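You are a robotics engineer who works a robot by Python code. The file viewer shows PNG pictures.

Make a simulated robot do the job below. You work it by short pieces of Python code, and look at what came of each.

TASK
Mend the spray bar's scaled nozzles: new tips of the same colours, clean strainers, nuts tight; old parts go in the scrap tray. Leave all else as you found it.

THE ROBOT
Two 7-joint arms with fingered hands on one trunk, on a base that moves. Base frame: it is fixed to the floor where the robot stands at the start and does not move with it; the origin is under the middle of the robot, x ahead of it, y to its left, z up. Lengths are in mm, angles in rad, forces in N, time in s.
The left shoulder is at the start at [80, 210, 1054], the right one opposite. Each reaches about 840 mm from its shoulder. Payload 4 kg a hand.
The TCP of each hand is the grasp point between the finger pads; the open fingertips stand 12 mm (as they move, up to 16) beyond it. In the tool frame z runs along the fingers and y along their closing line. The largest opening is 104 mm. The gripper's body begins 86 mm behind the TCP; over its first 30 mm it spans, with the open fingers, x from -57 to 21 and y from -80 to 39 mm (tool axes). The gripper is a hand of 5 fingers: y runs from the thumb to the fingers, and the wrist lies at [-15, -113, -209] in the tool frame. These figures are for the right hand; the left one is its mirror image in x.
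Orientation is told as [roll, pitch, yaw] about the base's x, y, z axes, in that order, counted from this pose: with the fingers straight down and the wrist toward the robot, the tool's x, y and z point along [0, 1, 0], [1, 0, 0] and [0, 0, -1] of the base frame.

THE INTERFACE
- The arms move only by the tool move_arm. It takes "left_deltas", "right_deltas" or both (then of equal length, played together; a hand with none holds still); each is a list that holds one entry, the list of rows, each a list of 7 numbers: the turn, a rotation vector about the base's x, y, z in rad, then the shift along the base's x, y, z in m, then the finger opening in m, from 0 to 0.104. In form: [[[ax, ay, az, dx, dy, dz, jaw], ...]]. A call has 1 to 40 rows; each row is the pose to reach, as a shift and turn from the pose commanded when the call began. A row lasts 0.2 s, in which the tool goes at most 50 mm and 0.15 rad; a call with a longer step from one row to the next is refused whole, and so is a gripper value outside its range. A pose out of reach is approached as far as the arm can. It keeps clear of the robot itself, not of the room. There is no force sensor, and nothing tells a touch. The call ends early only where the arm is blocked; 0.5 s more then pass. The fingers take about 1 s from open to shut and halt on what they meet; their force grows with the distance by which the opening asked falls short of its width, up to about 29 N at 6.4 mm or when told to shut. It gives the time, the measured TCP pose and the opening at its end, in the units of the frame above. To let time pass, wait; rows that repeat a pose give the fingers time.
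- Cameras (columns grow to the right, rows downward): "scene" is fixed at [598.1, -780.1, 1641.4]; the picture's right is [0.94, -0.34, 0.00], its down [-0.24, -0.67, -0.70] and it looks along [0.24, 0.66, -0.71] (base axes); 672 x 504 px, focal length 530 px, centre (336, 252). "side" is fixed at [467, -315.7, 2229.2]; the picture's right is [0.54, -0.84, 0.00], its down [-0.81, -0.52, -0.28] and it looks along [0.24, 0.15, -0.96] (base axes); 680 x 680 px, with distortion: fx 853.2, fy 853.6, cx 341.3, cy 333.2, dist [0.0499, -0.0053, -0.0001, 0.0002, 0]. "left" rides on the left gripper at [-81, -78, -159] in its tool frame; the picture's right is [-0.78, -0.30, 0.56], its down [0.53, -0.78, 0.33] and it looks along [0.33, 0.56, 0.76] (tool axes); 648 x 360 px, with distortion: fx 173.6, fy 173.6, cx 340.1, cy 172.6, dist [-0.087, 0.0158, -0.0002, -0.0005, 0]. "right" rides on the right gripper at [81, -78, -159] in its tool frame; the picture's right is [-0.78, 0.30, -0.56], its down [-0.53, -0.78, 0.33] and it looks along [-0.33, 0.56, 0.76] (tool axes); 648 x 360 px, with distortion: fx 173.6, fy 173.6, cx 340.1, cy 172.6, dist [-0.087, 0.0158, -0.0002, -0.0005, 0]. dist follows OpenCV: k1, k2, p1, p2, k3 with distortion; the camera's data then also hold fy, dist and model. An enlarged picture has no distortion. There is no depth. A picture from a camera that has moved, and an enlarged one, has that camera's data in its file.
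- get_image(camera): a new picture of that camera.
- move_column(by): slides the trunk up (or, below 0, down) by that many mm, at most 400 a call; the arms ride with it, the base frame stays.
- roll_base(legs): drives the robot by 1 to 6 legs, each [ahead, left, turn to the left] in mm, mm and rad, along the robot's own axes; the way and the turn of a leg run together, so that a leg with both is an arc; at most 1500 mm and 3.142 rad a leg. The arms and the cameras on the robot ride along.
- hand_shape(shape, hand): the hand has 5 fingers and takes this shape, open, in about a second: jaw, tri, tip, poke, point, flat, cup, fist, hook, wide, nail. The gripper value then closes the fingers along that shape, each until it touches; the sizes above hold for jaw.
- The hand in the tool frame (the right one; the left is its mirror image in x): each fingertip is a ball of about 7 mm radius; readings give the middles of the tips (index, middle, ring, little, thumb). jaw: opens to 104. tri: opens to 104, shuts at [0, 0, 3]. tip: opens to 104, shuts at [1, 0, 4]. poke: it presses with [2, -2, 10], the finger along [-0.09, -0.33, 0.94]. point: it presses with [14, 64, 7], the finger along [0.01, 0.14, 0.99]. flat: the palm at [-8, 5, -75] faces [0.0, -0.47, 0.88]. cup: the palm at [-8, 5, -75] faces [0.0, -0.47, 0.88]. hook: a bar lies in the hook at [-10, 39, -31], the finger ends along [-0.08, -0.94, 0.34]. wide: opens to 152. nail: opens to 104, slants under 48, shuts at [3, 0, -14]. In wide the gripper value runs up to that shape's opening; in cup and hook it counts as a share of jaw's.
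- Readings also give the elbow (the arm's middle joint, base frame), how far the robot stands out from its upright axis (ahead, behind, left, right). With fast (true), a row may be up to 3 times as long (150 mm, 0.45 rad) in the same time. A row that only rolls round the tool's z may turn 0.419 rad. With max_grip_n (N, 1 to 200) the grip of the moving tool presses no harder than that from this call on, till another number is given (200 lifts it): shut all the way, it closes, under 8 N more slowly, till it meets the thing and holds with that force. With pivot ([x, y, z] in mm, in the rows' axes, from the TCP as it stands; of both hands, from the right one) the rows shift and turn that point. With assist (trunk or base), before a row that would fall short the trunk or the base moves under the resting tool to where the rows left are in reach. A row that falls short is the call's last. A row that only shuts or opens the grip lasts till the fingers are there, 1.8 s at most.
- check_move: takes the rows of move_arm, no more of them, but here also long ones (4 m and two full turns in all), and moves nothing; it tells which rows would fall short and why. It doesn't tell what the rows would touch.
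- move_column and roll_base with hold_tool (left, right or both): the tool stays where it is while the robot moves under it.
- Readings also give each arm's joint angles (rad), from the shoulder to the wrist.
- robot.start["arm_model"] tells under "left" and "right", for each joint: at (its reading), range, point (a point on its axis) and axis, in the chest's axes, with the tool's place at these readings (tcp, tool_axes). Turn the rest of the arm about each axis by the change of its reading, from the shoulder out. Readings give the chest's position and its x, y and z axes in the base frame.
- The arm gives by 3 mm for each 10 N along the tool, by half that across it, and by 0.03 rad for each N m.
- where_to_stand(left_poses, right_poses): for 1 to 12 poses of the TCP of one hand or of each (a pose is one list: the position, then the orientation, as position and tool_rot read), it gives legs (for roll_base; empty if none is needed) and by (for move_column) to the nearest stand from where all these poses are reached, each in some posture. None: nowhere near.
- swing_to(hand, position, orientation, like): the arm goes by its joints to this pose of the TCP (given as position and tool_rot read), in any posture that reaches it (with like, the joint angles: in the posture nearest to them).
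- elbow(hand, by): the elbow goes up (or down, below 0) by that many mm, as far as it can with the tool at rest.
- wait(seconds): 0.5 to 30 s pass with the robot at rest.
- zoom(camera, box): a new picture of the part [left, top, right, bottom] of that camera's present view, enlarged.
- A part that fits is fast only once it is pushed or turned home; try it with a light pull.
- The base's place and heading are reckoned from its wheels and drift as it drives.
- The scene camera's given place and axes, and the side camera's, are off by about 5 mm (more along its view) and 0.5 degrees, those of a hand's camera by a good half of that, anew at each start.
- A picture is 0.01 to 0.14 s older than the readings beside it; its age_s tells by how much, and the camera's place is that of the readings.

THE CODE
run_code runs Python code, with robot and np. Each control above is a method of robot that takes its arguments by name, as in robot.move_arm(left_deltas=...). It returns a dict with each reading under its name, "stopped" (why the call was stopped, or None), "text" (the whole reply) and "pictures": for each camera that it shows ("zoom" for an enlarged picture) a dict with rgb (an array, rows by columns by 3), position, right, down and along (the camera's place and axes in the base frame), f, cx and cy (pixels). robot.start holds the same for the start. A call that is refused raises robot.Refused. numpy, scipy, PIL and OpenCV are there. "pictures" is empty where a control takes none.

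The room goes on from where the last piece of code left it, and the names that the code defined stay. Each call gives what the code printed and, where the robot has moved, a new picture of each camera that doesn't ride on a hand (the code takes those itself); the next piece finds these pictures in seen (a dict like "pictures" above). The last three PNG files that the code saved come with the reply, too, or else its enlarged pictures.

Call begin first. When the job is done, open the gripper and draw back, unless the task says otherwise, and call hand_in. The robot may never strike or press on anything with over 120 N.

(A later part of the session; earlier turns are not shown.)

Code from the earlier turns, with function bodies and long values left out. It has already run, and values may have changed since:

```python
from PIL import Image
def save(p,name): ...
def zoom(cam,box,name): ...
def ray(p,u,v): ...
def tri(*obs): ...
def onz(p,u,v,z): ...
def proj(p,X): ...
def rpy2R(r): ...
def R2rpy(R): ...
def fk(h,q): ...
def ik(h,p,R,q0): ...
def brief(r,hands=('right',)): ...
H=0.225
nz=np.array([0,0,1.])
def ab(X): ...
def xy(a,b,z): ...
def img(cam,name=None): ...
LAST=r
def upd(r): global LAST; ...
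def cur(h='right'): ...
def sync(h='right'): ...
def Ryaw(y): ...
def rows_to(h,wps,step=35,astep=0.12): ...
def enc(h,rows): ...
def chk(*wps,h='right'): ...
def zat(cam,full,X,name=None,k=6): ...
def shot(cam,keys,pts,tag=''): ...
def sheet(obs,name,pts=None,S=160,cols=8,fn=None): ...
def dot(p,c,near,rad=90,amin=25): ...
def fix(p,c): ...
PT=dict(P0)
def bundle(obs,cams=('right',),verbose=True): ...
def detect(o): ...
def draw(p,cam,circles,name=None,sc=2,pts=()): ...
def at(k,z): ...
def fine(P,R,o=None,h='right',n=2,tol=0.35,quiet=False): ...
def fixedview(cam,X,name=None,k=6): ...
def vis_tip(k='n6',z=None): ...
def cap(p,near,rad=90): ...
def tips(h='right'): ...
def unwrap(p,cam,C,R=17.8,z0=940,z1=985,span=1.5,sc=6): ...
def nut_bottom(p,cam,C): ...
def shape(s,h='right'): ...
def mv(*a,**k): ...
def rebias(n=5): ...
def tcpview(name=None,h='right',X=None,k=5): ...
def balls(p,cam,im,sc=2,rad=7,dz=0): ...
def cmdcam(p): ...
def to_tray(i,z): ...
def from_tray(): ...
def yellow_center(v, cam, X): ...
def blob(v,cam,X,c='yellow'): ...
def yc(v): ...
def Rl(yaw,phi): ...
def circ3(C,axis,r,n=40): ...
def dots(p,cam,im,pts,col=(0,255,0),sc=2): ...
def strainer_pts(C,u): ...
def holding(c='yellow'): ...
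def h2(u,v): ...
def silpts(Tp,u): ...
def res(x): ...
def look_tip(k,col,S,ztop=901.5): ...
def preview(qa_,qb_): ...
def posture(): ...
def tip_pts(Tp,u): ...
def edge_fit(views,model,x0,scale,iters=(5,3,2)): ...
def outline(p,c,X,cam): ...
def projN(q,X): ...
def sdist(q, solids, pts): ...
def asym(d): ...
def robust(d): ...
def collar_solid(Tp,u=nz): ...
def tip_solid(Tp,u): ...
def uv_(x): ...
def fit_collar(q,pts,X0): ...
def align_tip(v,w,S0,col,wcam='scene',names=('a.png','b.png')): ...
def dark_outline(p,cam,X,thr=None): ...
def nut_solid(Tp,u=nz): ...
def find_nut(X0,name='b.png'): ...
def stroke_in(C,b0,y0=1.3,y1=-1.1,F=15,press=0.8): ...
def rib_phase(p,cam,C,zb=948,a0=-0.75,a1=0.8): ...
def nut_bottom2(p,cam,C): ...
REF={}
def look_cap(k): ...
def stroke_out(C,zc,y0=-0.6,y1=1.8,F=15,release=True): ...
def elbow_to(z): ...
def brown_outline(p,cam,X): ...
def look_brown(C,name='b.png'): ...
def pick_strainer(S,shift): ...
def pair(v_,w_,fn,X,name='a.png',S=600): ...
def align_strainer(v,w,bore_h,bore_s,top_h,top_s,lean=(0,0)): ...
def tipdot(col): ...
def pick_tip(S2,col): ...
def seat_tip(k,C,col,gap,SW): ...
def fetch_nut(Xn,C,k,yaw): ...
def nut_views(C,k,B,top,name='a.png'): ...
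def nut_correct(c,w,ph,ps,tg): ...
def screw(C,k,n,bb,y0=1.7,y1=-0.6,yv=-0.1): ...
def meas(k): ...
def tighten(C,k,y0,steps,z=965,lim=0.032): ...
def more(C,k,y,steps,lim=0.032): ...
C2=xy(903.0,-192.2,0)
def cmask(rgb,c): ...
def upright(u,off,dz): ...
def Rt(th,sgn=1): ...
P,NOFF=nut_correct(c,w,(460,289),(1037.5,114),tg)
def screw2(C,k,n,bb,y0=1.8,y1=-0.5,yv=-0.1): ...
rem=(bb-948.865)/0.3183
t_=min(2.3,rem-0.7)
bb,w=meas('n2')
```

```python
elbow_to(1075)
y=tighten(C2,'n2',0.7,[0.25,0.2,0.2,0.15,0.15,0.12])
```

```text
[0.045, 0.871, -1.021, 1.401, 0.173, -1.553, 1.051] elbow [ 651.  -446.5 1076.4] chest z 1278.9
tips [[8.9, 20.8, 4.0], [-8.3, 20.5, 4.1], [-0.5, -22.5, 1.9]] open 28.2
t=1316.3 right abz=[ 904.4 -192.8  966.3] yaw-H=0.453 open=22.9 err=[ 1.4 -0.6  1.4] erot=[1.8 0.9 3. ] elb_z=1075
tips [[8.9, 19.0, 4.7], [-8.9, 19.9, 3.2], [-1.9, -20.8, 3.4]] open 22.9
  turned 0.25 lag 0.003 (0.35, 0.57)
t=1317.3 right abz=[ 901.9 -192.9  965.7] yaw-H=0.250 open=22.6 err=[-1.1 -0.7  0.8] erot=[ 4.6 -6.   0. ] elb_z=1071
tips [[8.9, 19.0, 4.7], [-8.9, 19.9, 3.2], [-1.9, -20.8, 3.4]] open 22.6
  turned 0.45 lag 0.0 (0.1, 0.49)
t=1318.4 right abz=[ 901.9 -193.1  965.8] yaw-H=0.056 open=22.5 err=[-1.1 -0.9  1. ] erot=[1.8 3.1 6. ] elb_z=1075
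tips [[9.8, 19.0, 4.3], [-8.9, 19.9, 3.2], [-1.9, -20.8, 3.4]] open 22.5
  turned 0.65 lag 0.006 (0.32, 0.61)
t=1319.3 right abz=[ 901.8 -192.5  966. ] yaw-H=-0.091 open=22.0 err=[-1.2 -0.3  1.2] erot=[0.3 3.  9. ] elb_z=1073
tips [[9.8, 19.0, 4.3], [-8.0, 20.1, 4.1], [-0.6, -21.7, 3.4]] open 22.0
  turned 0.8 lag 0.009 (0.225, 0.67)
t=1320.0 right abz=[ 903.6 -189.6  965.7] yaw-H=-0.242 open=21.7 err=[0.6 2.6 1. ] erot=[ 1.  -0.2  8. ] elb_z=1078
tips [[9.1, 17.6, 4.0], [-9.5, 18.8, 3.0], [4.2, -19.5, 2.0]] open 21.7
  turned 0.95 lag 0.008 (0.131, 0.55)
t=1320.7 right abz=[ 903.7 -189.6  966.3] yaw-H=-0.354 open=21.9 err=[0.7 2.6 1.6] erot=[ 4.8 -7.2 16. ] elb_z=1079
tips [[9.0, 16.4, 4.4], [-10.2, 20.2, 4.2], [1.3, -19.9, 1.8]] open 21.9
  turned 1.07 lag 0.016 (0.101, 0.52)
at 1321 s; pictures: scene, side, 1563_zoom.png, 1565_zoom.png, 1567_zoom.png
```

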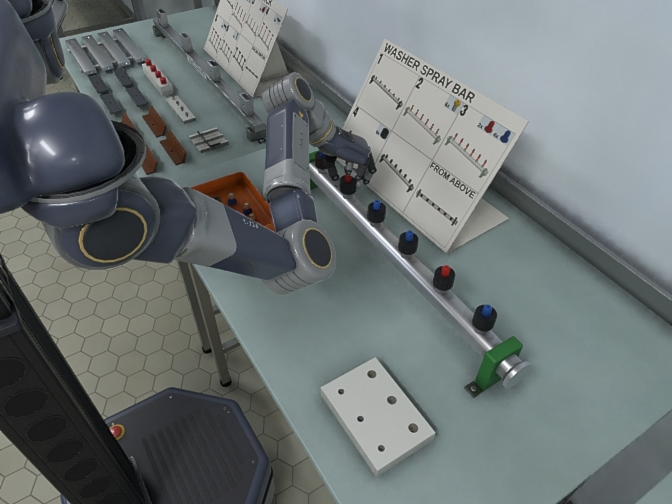

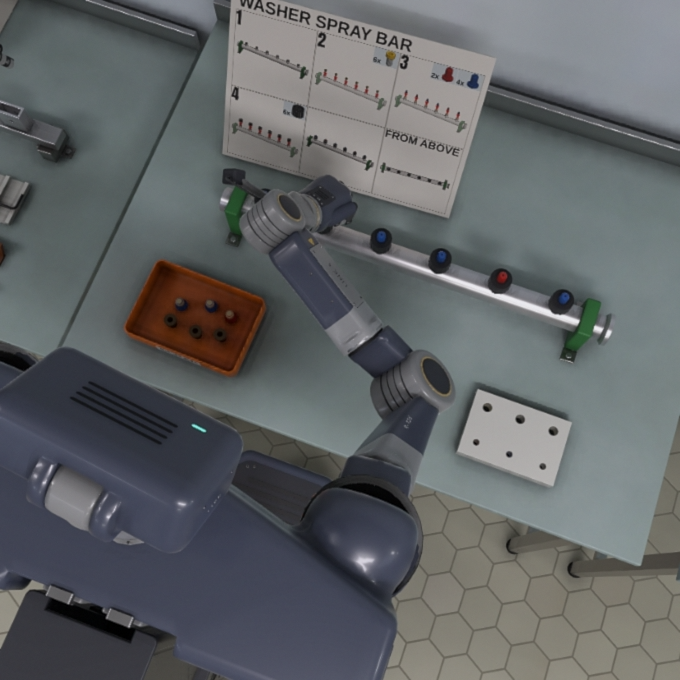

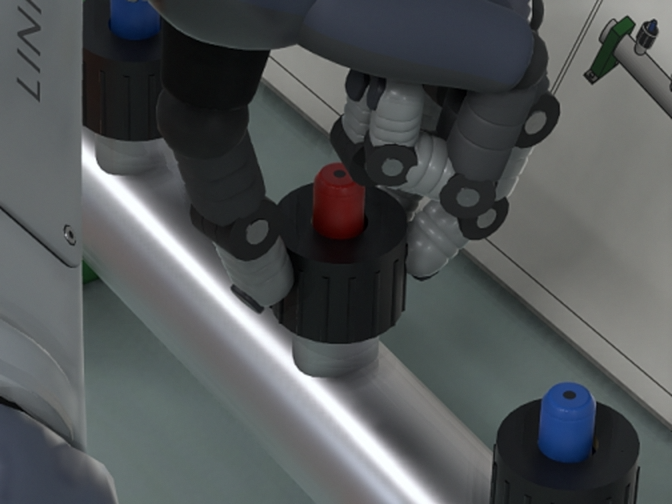

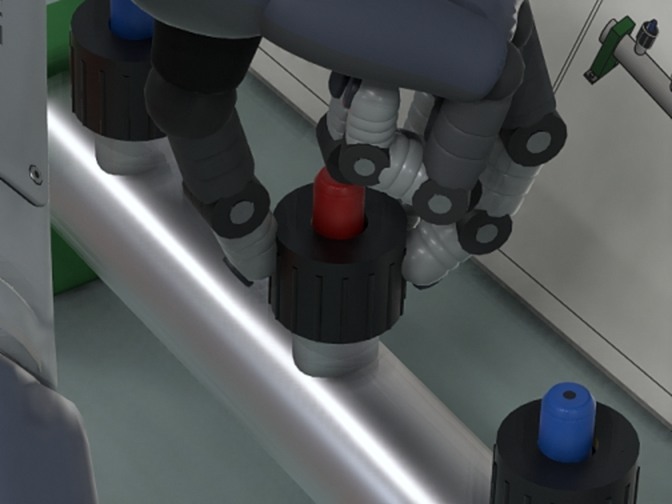

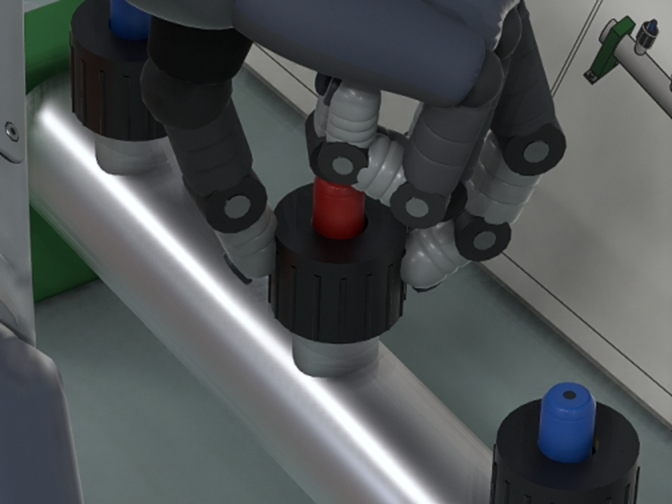

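```python
print(LAST['text'])
mv((None,None,58),quiet=True);mv((C2+965*nz,H-0.1))
bb,w=meas('n2');posture();print(LAST['text'][-330:])
```

```text
time_s: 1320.7
left_position: [726.3, 403.5, 1244.2]
left_tool_rot: [-0.002, -0.005, 0.227]
left_opening: 103.8
left_shape: jaw
left_fingertips: [[-5.6, 58.3, 3.5], [10.8, 58.5, 4.0], [28.3, 59.7, -0.4], [42.7, 57.2, -19.4], [-0.3, -58.8, 2.2]]
left_joint angles: [1.318, 1.45, -0.709, 1.593, 1.318, -1.778, 0.098]
left_elbow: [414.8, 392.8, 1228.9]
right_position: [923.2, 16.8, 966.3]
right_tool_rot: [0.007, -0.005, -0.129]
right_opening: 21.9
right_shape: tri
right_fingertips: [[9.0, 16.4, 4.4], [-10.2, 20.2, 4.2], [-24.8, -4.8, -65.1], [-37.4, -5.3, -71.0], [1.3, -19.9, 1.8]]
right_joint angles: [-0.068, 0.887, -0.962, 1.321, 0.079, -1.679, 1.271]
right_elbow: [730.5, -262.1, 1078.9]
right joints allow a turn about the tool's z of: [1.396, -2.793]
trunk travel left (down, up): [-653.0, 187.0]
robot x, y, heading: [384.5, -125.1, 0.224]
stands out: [609.0, 270.0, 563.0, 276.0]
chest position: [390.6, -121.9, 1277.8]
chest axes: [[0.9748, 0.2232, -0.0034], [-0.2232, 0.9748, -0.0029], [0.0027, 0.0036, 1.0]]
t=1323.5 right abz=[ 903.3 -194.   966.4] yaw-H=-0.105 open=57.9 err=[ 0.3 -1.8  1.4] erot=[ 1.6 -4.2 -5. ] elb_z=1074
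bottom 948.901 (0.12, 0.54)
[0.047, 0.864, -1.016, 1.41, 0.162, -1.55, 1.047] elbow [ 646.7 -446.7 1074.2] chest z 1278.4
74.2]
right joints allow a turn about the tool's z of: [1.571, -2.443]
trunk travel left (down, up): [-653.0, 187.0]
robot x, y, heading: [384.4, -125.1, 0.224]
stands out: [622.0, 270.0, 561.0, 305.0]
chest position: [389.0, -125.0, 1278.4]
chest axes: [[0.9748, 0.223, -0.0024], [-0.223, 0.9748, -0.0013], [0.0021, 0.0018, 1.0]]
at 1323 s; pictures: scene, side, 1571_zoom.png
```

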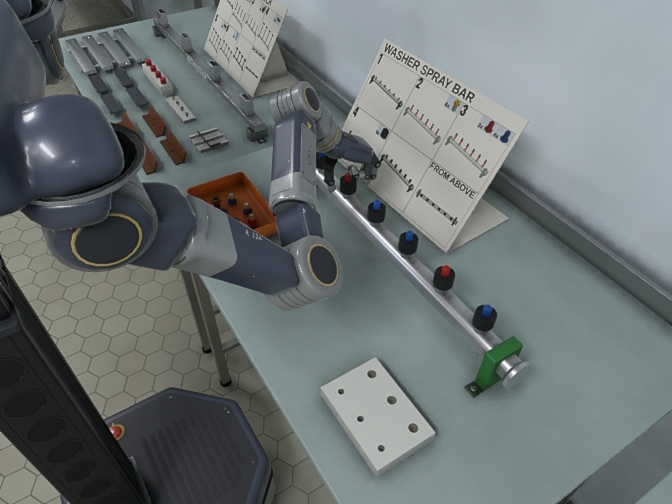

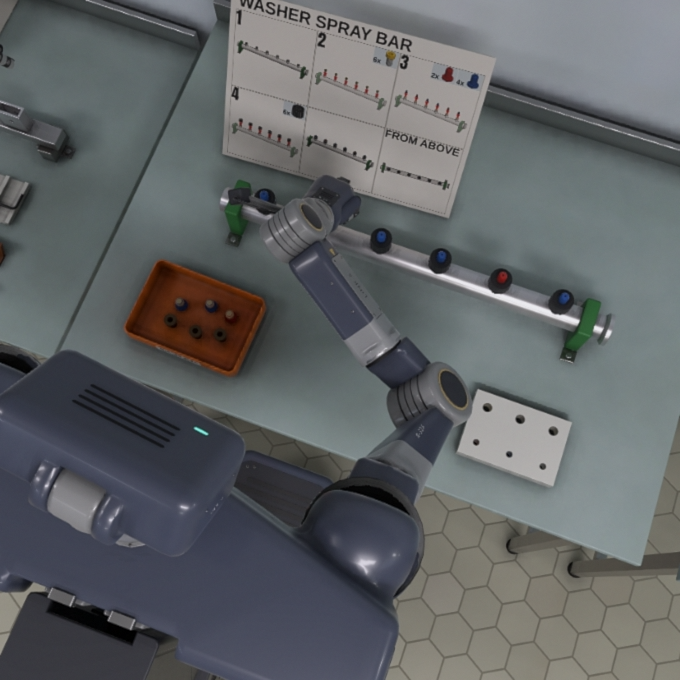

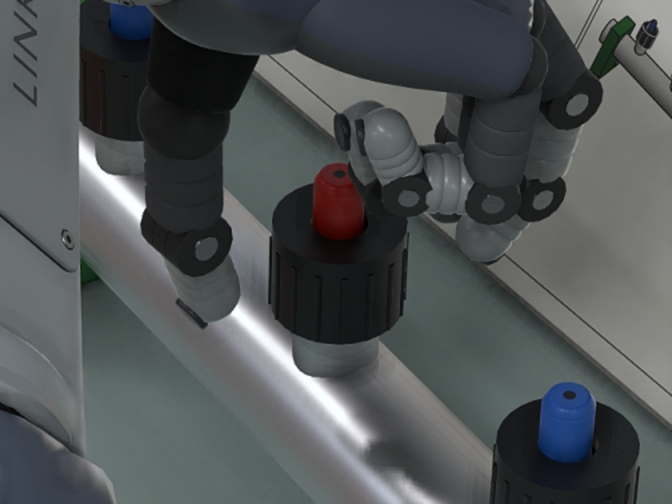

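```python
y=tighten(C2,'n2',0.35,[0.15,0.12,0.12,0.1],lim=0.028)
```

```text
tips [[9.0, 22.0, 3.8], [-9.8, 20.3, 3.2], [-0.3, -21.6, 3.3]] open 27.2
t=1327.4 right abz=[ 903.2 -194.1  965.8] yaw-H=0.195 open=25.5 err=[ 0.2 -1.9  0.8] erot=[ 2.5 -2.5 -5. ] elb_z=1070
tips [[8.7, 21.2, 4.1], [-9.8, 20.3, 3.2], [-1.4, -20.2, 1.7]] open 25.5
  turned 0.15 lag -0.005 (0.093, 0.42)
t=1328.2 right abz=[ 903.2 -193.5  965.7] yaw-H=0.076 open=23.7 err=[ 0.2 -1.3  0.8] erot=[ 0.5 -6.  -4. ] elb_z=1070
tips [[10.5, 20.3, 3.4], [-9.0, 19.8, 3.6], [-4.0, -19.8, 1.9]] open 23.7
  turned 0.27 lag -0.004 (0.08, 0.42)
t=1329.0 right abz=[ 903.  -192.2  967. ] yaw-H=-0.036 open=22.6 err=[-0.  -0.   2.1] erot=[ 0.8 -4.   4. ] elb_z=1071
tips [[10.0, 20.5, 3.4], [-9.7, 19.1, 4.0], [-4.8, -18.9, 2.3]] open 22.6
  turned 0.39 lag 0.004 (0.077, 0.46)
t=1329.8 right abz=[ 902.9 -192.4  967. ] yaw-H=-0.132 open=22.6 err=[-0.1 -0.2  2.1] erot=[ 4.8 -1.7  8. ] elb_z=1073
tips [[9.2, 20.1, 3.9], [-9.7, 19.1, 4.0], [-4.8, -18.9, 2.3]] open 22.6
  turned 0.49 lag 0.008 (0.022, 0.5)
at 1330 s; pictures: scene, side, 1578_zoom.png, 1580_zoom.png, 1582_zoom.png
```

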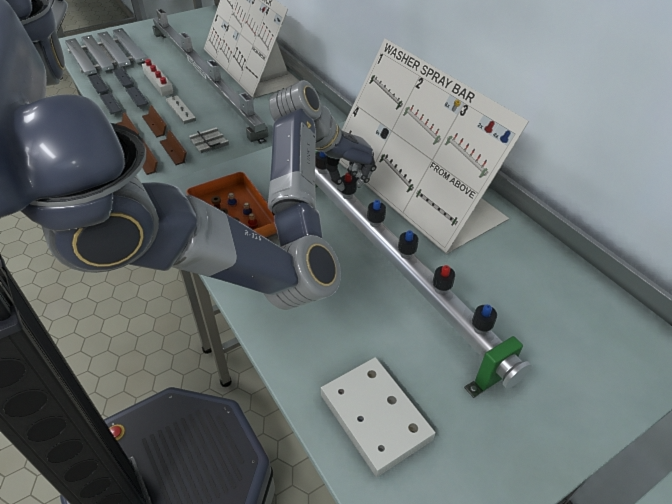

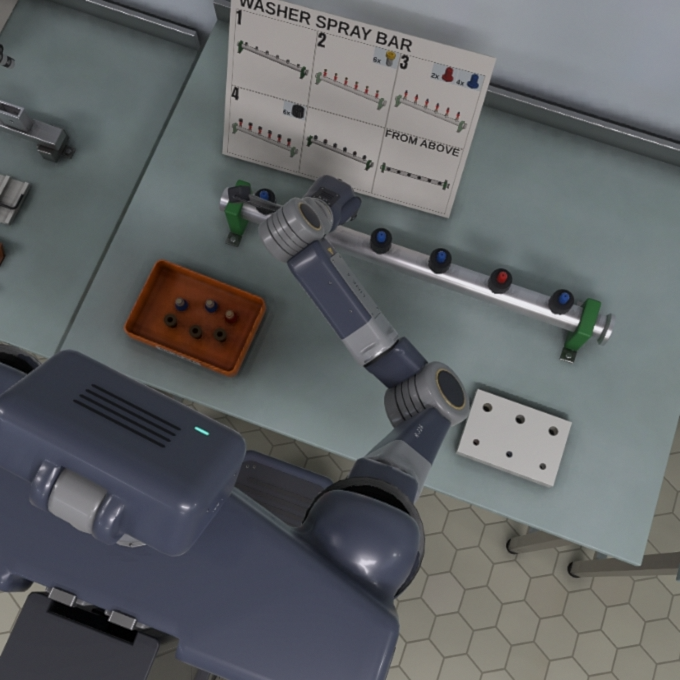

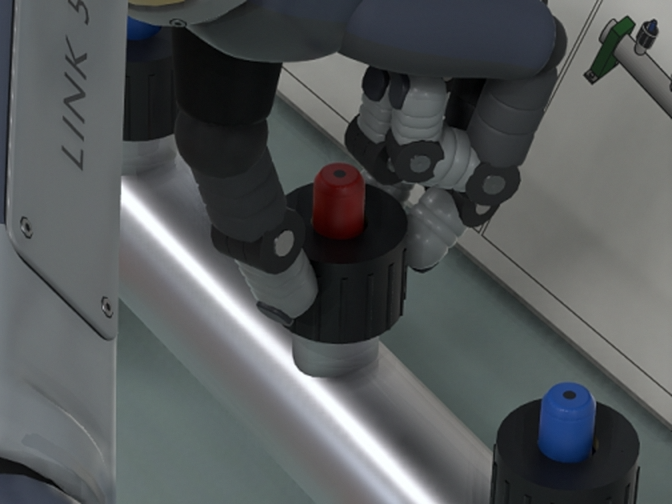

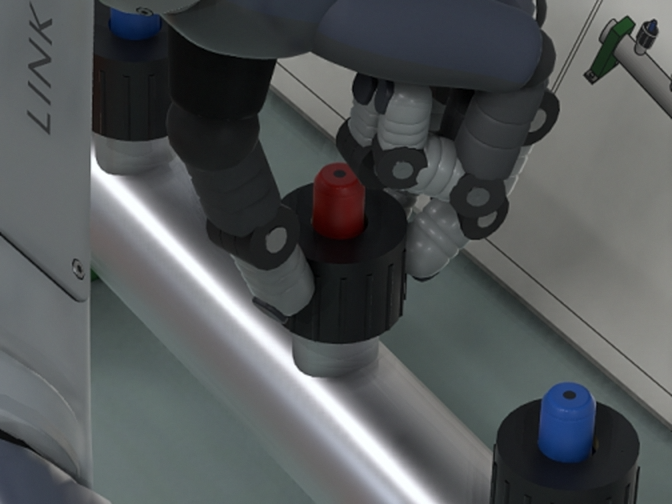

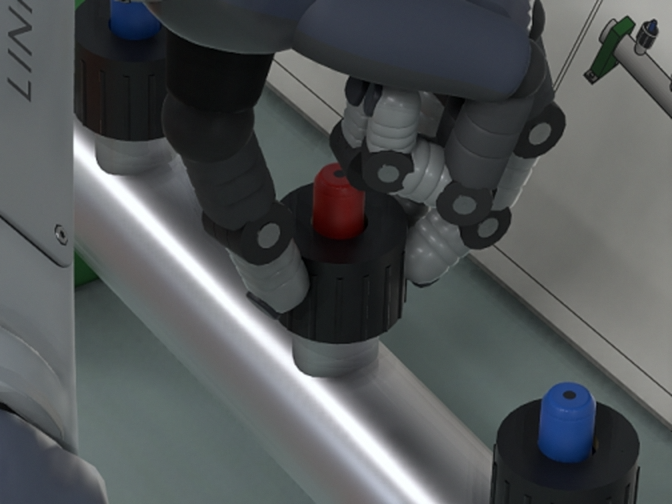

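```python
y=more(C2,'n2',y,[0.12,0.12])
```

```text
t=1330.8 right abz=[ 902.5 -195.4  967.5] yaw-H=-0.249 open=22.1 err=[-0.5 -3.2  2.7] erot=[ 0.2 -3.2 11. ] elb_z=1078
tips [[8.6, 19.9, 2.8], [-9.4, 17.5, 2.9], [-4.1, -19.9, 1.7]] open 22.1
  yaw -0.26 lag 0.011 (0.345, 0.61)
t=1331.7 right abz=[ 902.4 -195.2  967.5] yaw-H=-0.363 open=22.4 err=[-0.6 -3.   2.7] erot=[ 1.7 -3.9 17. ] elb_z=1079
tips [[8.3, 19.8, 2.8], [-9.4, 17.5, 2.9], [-4.1, -19.9, 1.7]] open 22.4
  yaw -0.38 lag 0.017 (0.255, 0.65)
at 1332 s; pictures: scene, side, 1585_zoom.png, 1587_zoom.png
```

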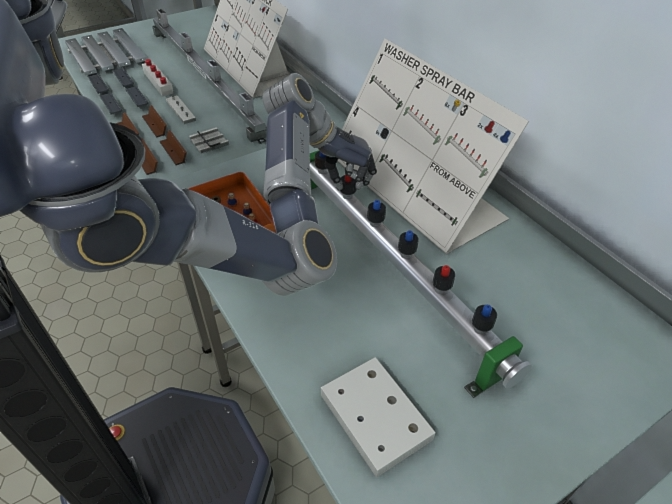

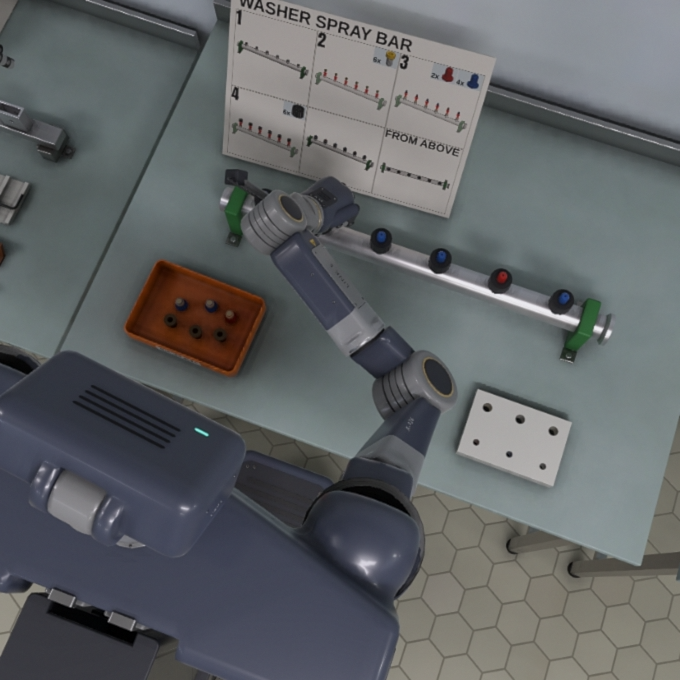

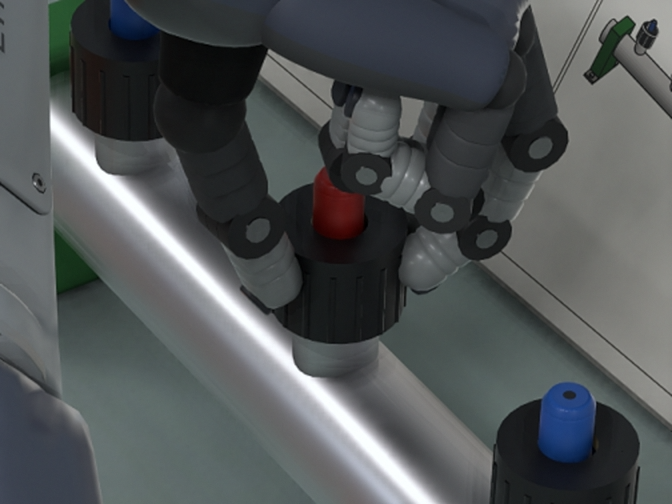

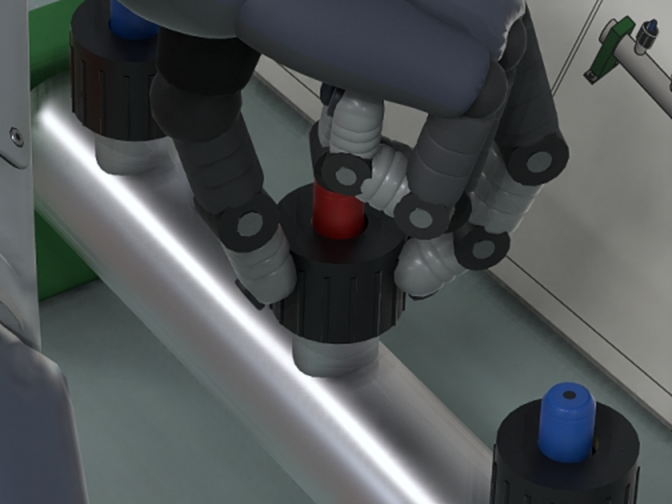

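```python
y=more(C2,'n2',y,[0.1])
mv((None,None,58),quiet=True);mv((C2+965*nz,H-0.1),quiet=True)
bb,w=meas('n2')
```

```text
t=1332.3 right abz=[ 902.4 -195.1  967.5] yaw-H=-0.463 open=22.5 err=[-0.6 -2.9  2.7] erot=[-3.6 -0.4 17. ] elb_z=1084
tips [[8.3, 19.8, 2.8], [-9.4, 17.5, 2.9], [-5.3, -20.3, 1.5]] open 22.5
  yaw -0.48 lag 0.017 (0.191, 0.63)
bottom 948.828 (0.21, 0.6)
at 1335 s; pictures: scene, side, 1590_zoom.png, 1593_zoom.png
```

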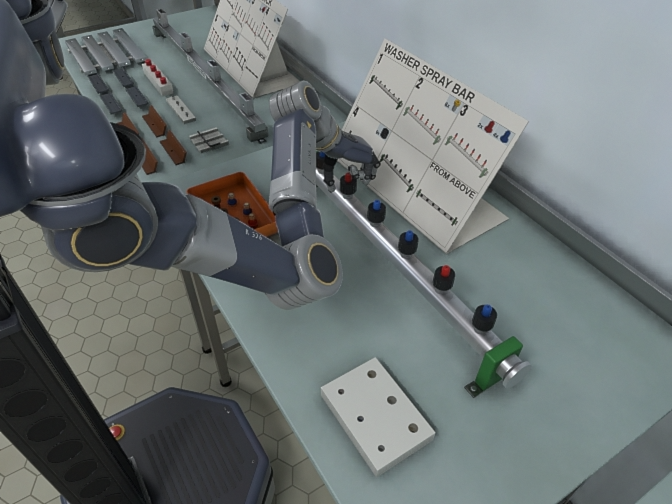

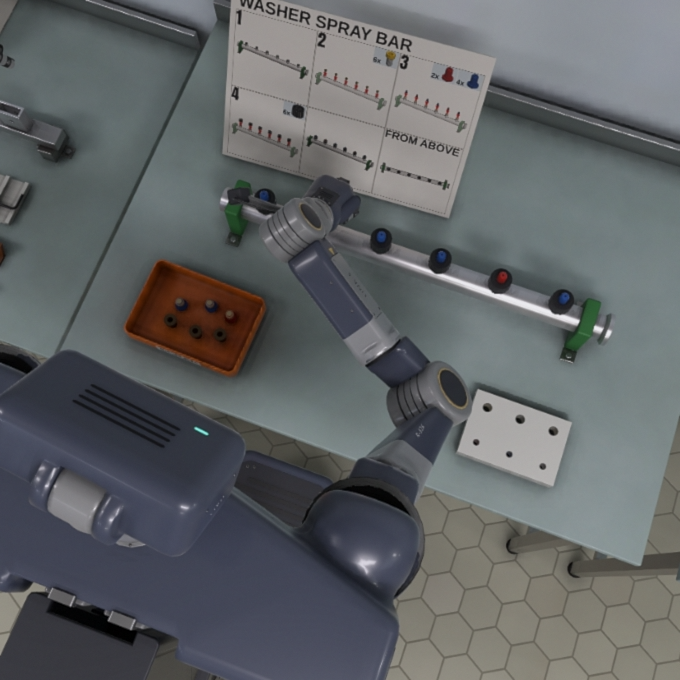

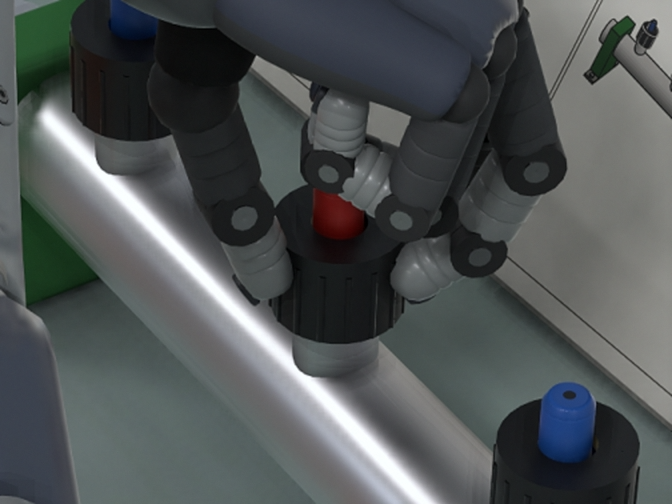

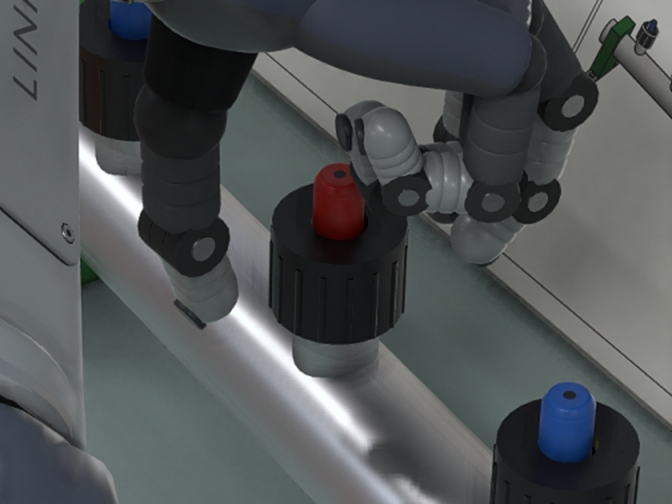

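```python
mv((C2+1045*nz,None),step=12,quiet=True);elbow_to(1200)
mv((xy(830,-300,1060),H),(xy(760,-560,1080),H-0.4),step=30);posture()
ims=[];ims2=[]
for k in ['n1','n2','n3','n4','n5','n6']:
    w=fixedview('scene',at(k,965),k=8)
    b_=nut_bottom2(w,'scene',PT[k]);r_=REF.get(k)
    try: ref=(nut_bottom2(r_,'scene',PT[k]),rib_phase(r_,'scene',PT[k],zb=949))
    except Exception as e: ref=str(e)[:40]
    print(k,b_,rib_phase(w,'scene',PT[k],zb=b_),'as found',ref)
    ims.append(w['rgb'][90:420,226:446])
    s_=fixedview('side',at(k,975),k=12);ims2.append(np.array(Image.fromarray(s_['rgb'][120:560,120:560]).resize((220,220))))
Image.fromarray(np.vstack([np.hstack(ims),np.hstack(ims2)])).save('a.png')
```

```text
[0.148, 1.302, -1.342, 1.457, 0.641, -1.593, 1.286] elbow [ 708.8 -481.8 1192.4] chest z 1278.8
t=1341.7 right abz=[ 760.7 -561.4 1082.9] yaw-H=-0.398 open=56.7 err=[ 0.7 -1.4  2.9] erot=[ 4.6 -1.9  2. ] elb_z=1163
[1.482, 1.196, -1.269, 2.161, 0.881, -1.611, 0.85] elbow [ 431.5 -693.6 1162.7] chest z 1275.5
n1 951.094 (0.093, 0.51) as found 'NoneType' object is not subscriptable
n2 942.684 (0.236, 0.41) as found (np.float64(948.858), (0.337, 0.66))
n3 948.894 (0.155, 0.16) as found (np.float64(948.838), (0.348, 0.66))
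n4 947.406 (0.263, 0.12) as found 'NoneType' object is not subscriptable
n5 944.646 (0.245, 0.11) as found 'NoneType' object is not subscriptable
n6 947.907 (0.211, 0.66) as found 'NoneType' object is not subscriptable
at 1342 s; pictures: scene, side, a.png
```

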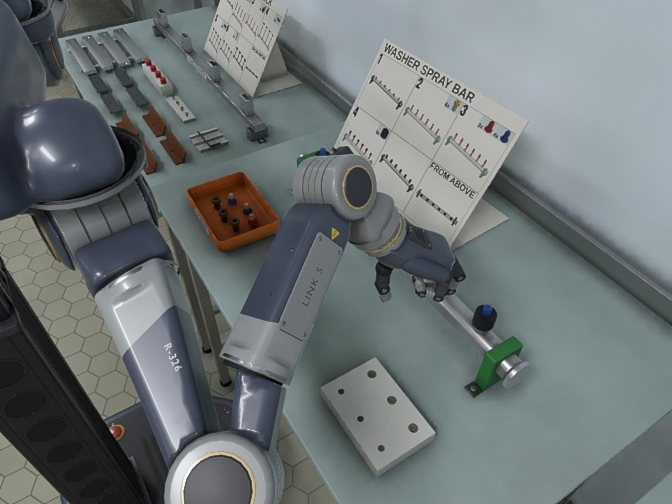

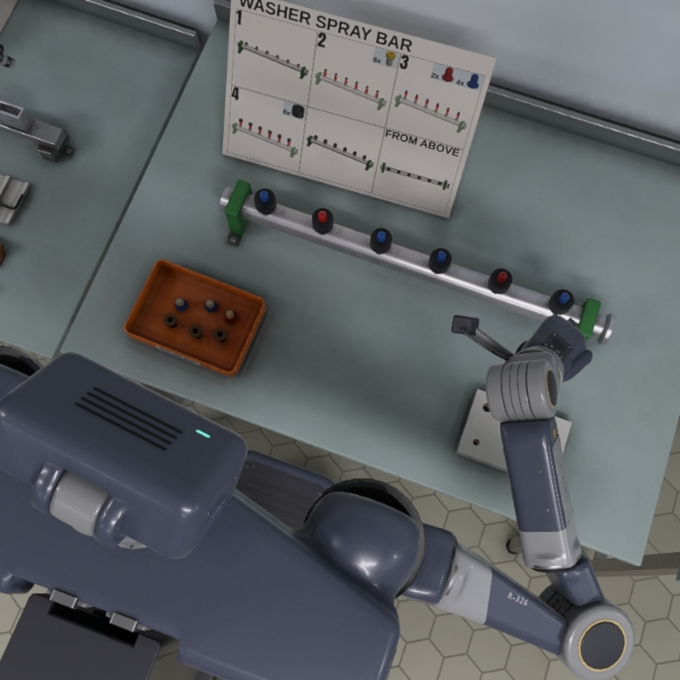

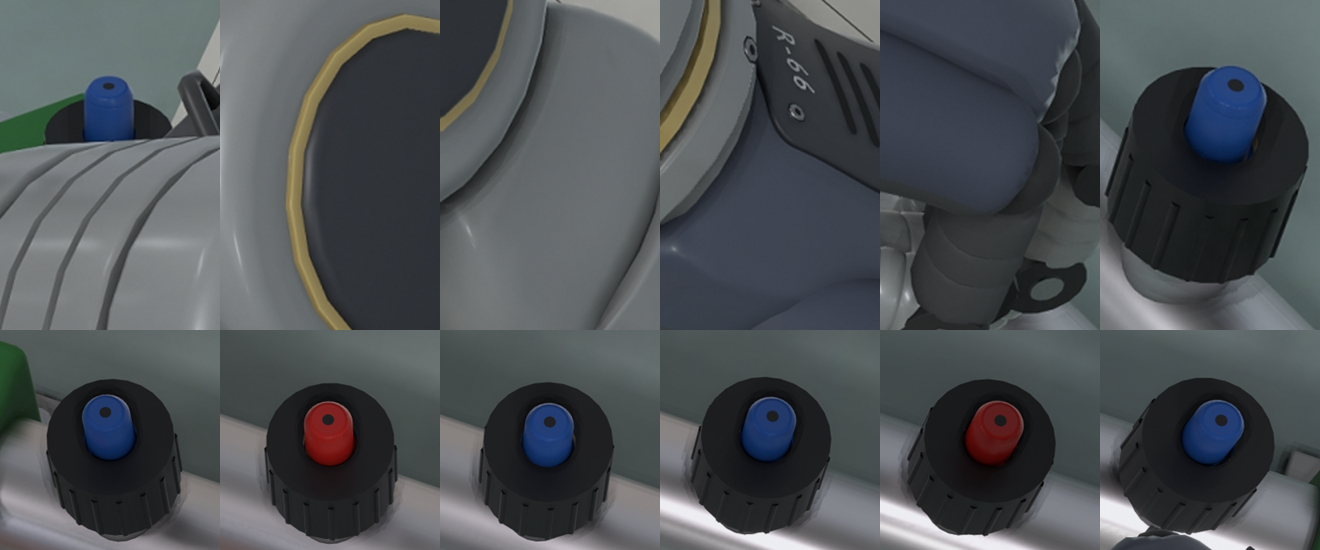

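```python
mv((xy(735,-690,990),H-0.9),step=20);posture()
shape('jaw')
ims=[];ims2=[]
for k in ['n1','n2','n3','n4','n5','n6']:
    w=fixedview('scene',at(k,965),k=8)
    b_=nut_bottom2(w,'scene',PT[k])
    print(k,b_,rib_phase(w,'scene',PT[k],zb=b_))
    ims.append(w['rgb'][90:420,226:446])
Image.fromarray(np.hstack(ims)).save('a.png')
t_=fixedview('side',xy(702,-40,870),'b.png',k=4)
print([k for k in REF])
```

```text
t=1344.0 right abz=[ 735.2 -692.6  991.7] yaw-H=-0.905 open=56.7 err=[ 0.2 -2.6  1.7] erot=[ 1.1 -3.  -5. ] elb_z=1112
[1.738, 0.99, -1.492, 1.948, 0.504, -1.473, 0.972] elbow [ 368.4 -663.  1111.5] chest z 1278.5
[[7.4, 58.1, 3.2], [-10.5, 58.2, 4.5], [-27.7, 49.6, 2.0], [-42.9, 45.7, -13.9], [-0.2, -59.1, 2.1]] 97.7
n1 949.112 (0.326, 0.61)
n2 948.817 (0.213, 0.62)
n3 948.791 (0.24, 0.67)
n4 948.912 (0.348, 0.17)
n5 948.467 (0.339, 0.64)
n6 947.909 (0.206, 0.62)
['n2', 'n3']
at 1347 s; pictures: scene, side, a.png, b.png
```

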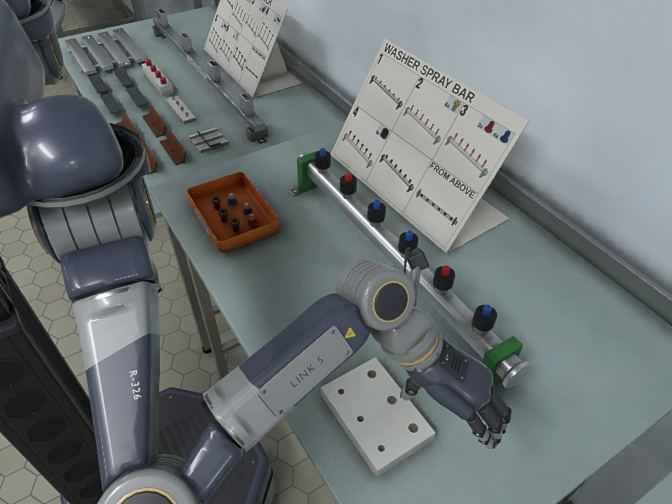

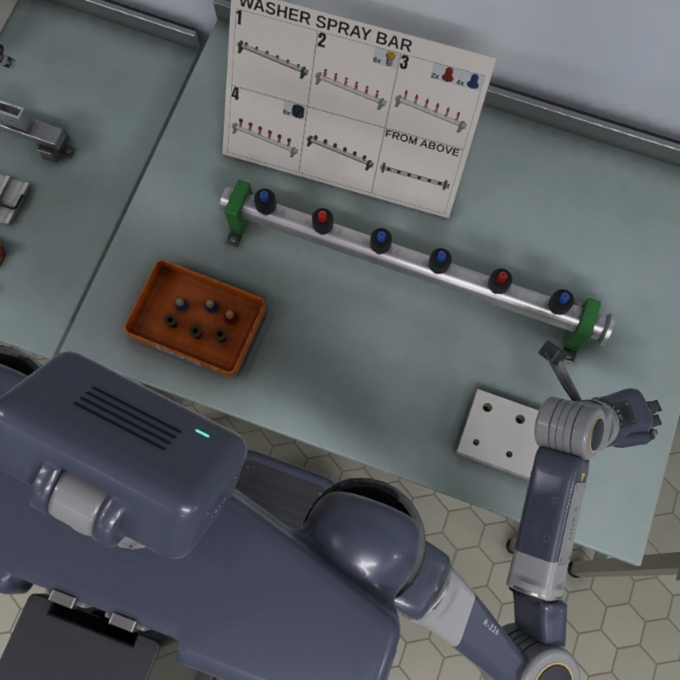

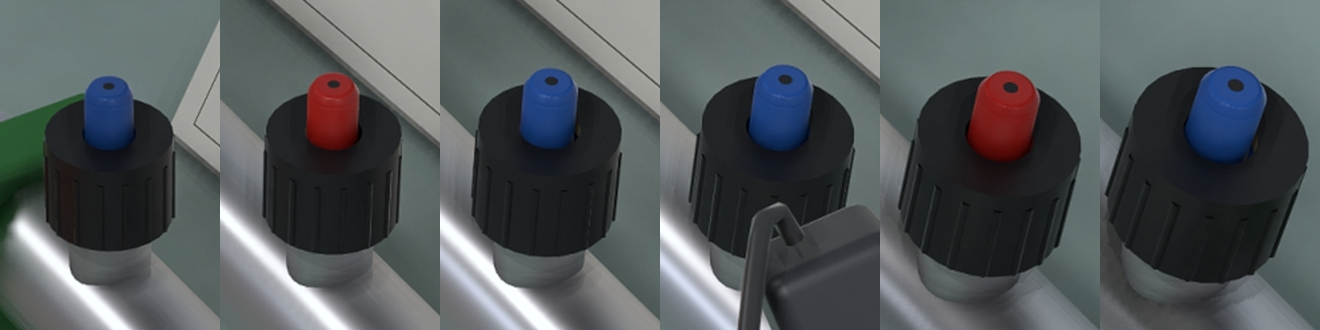

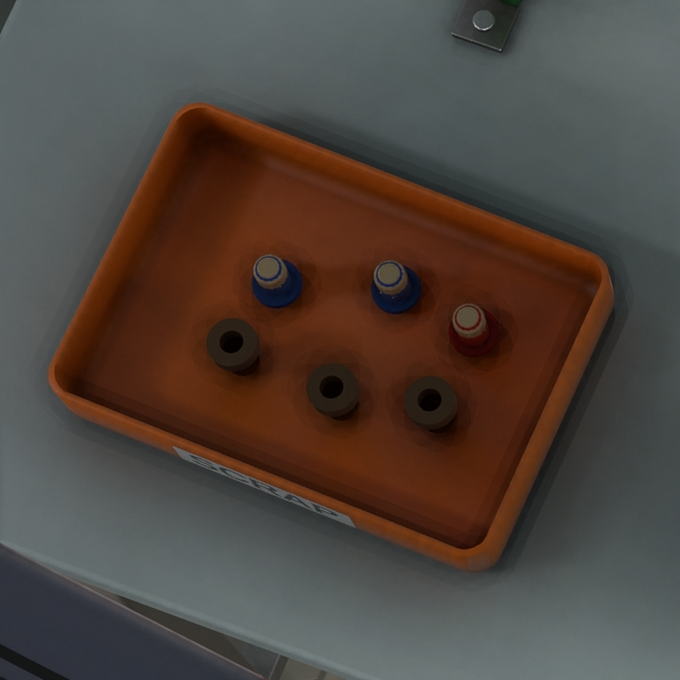

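```python
mv((xy(735,-690,1100),None,104),step=25);posture()
upd(robot.wait(seconds=2))
a0=robot.start['pictures']['scene']['rgb'];a1=img('scene')['rgb']
b0=robot.start['pictures']['side']['rgb'];b1=img('side')['rgb']
Image.fromarray(np.hstack([a0,a1])).save('a.png');Image.fromarray(np.hstack([b0,b1])).save('b.png')
```

```text
t=1350.8 right abz=[ 735.1 -689.9 1100.9] yaw-H=-0.905 open=98.2 err=[0.1 0.1 0.9] erot=[ 1.1 -3.  -5. ] elb_z=1169
[1.611, 1.222, -1.185, 1.986, 0.784, -1.724, 0.974] elbow [ 399.7 -699.4 1168.7] chest z 1278.6
at 1354 s; pictures: scene, side, a.png, b.png
```

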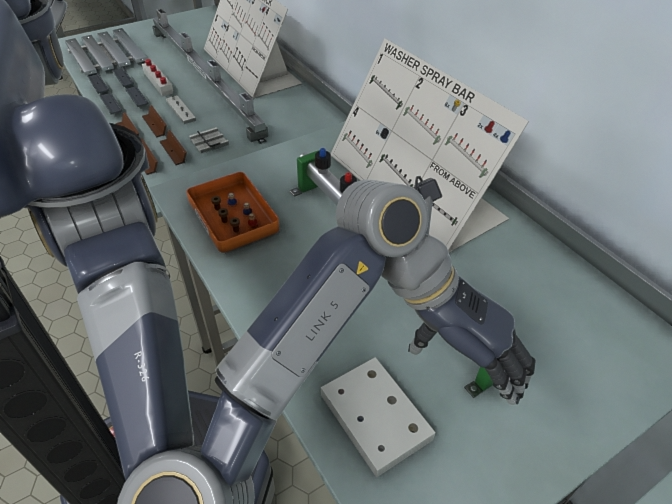

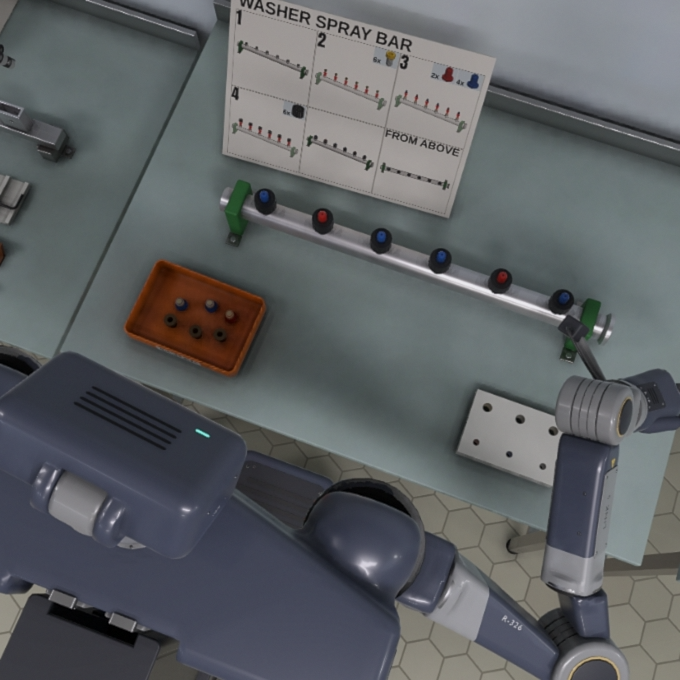

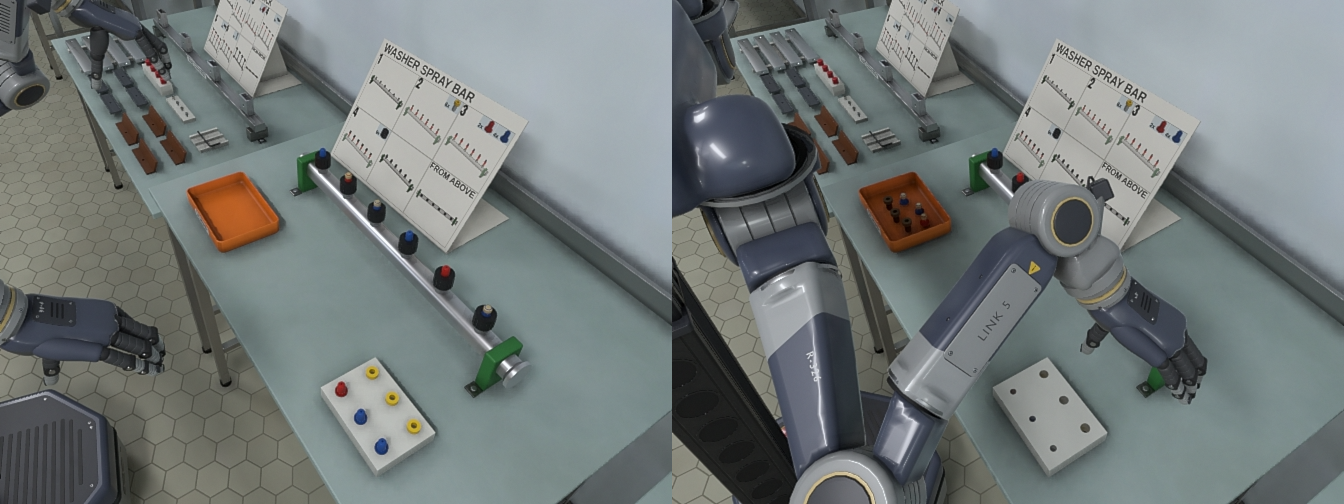

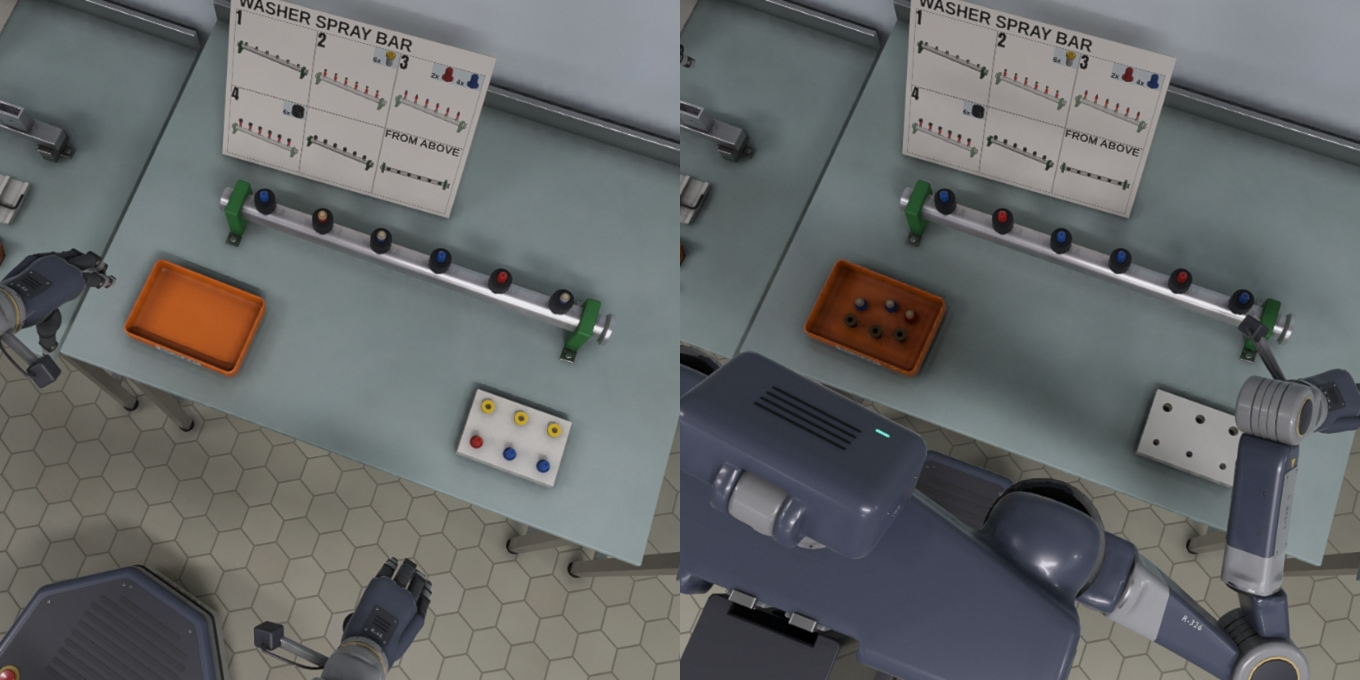

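Request:
hand_in()

```text
Handed in.
```

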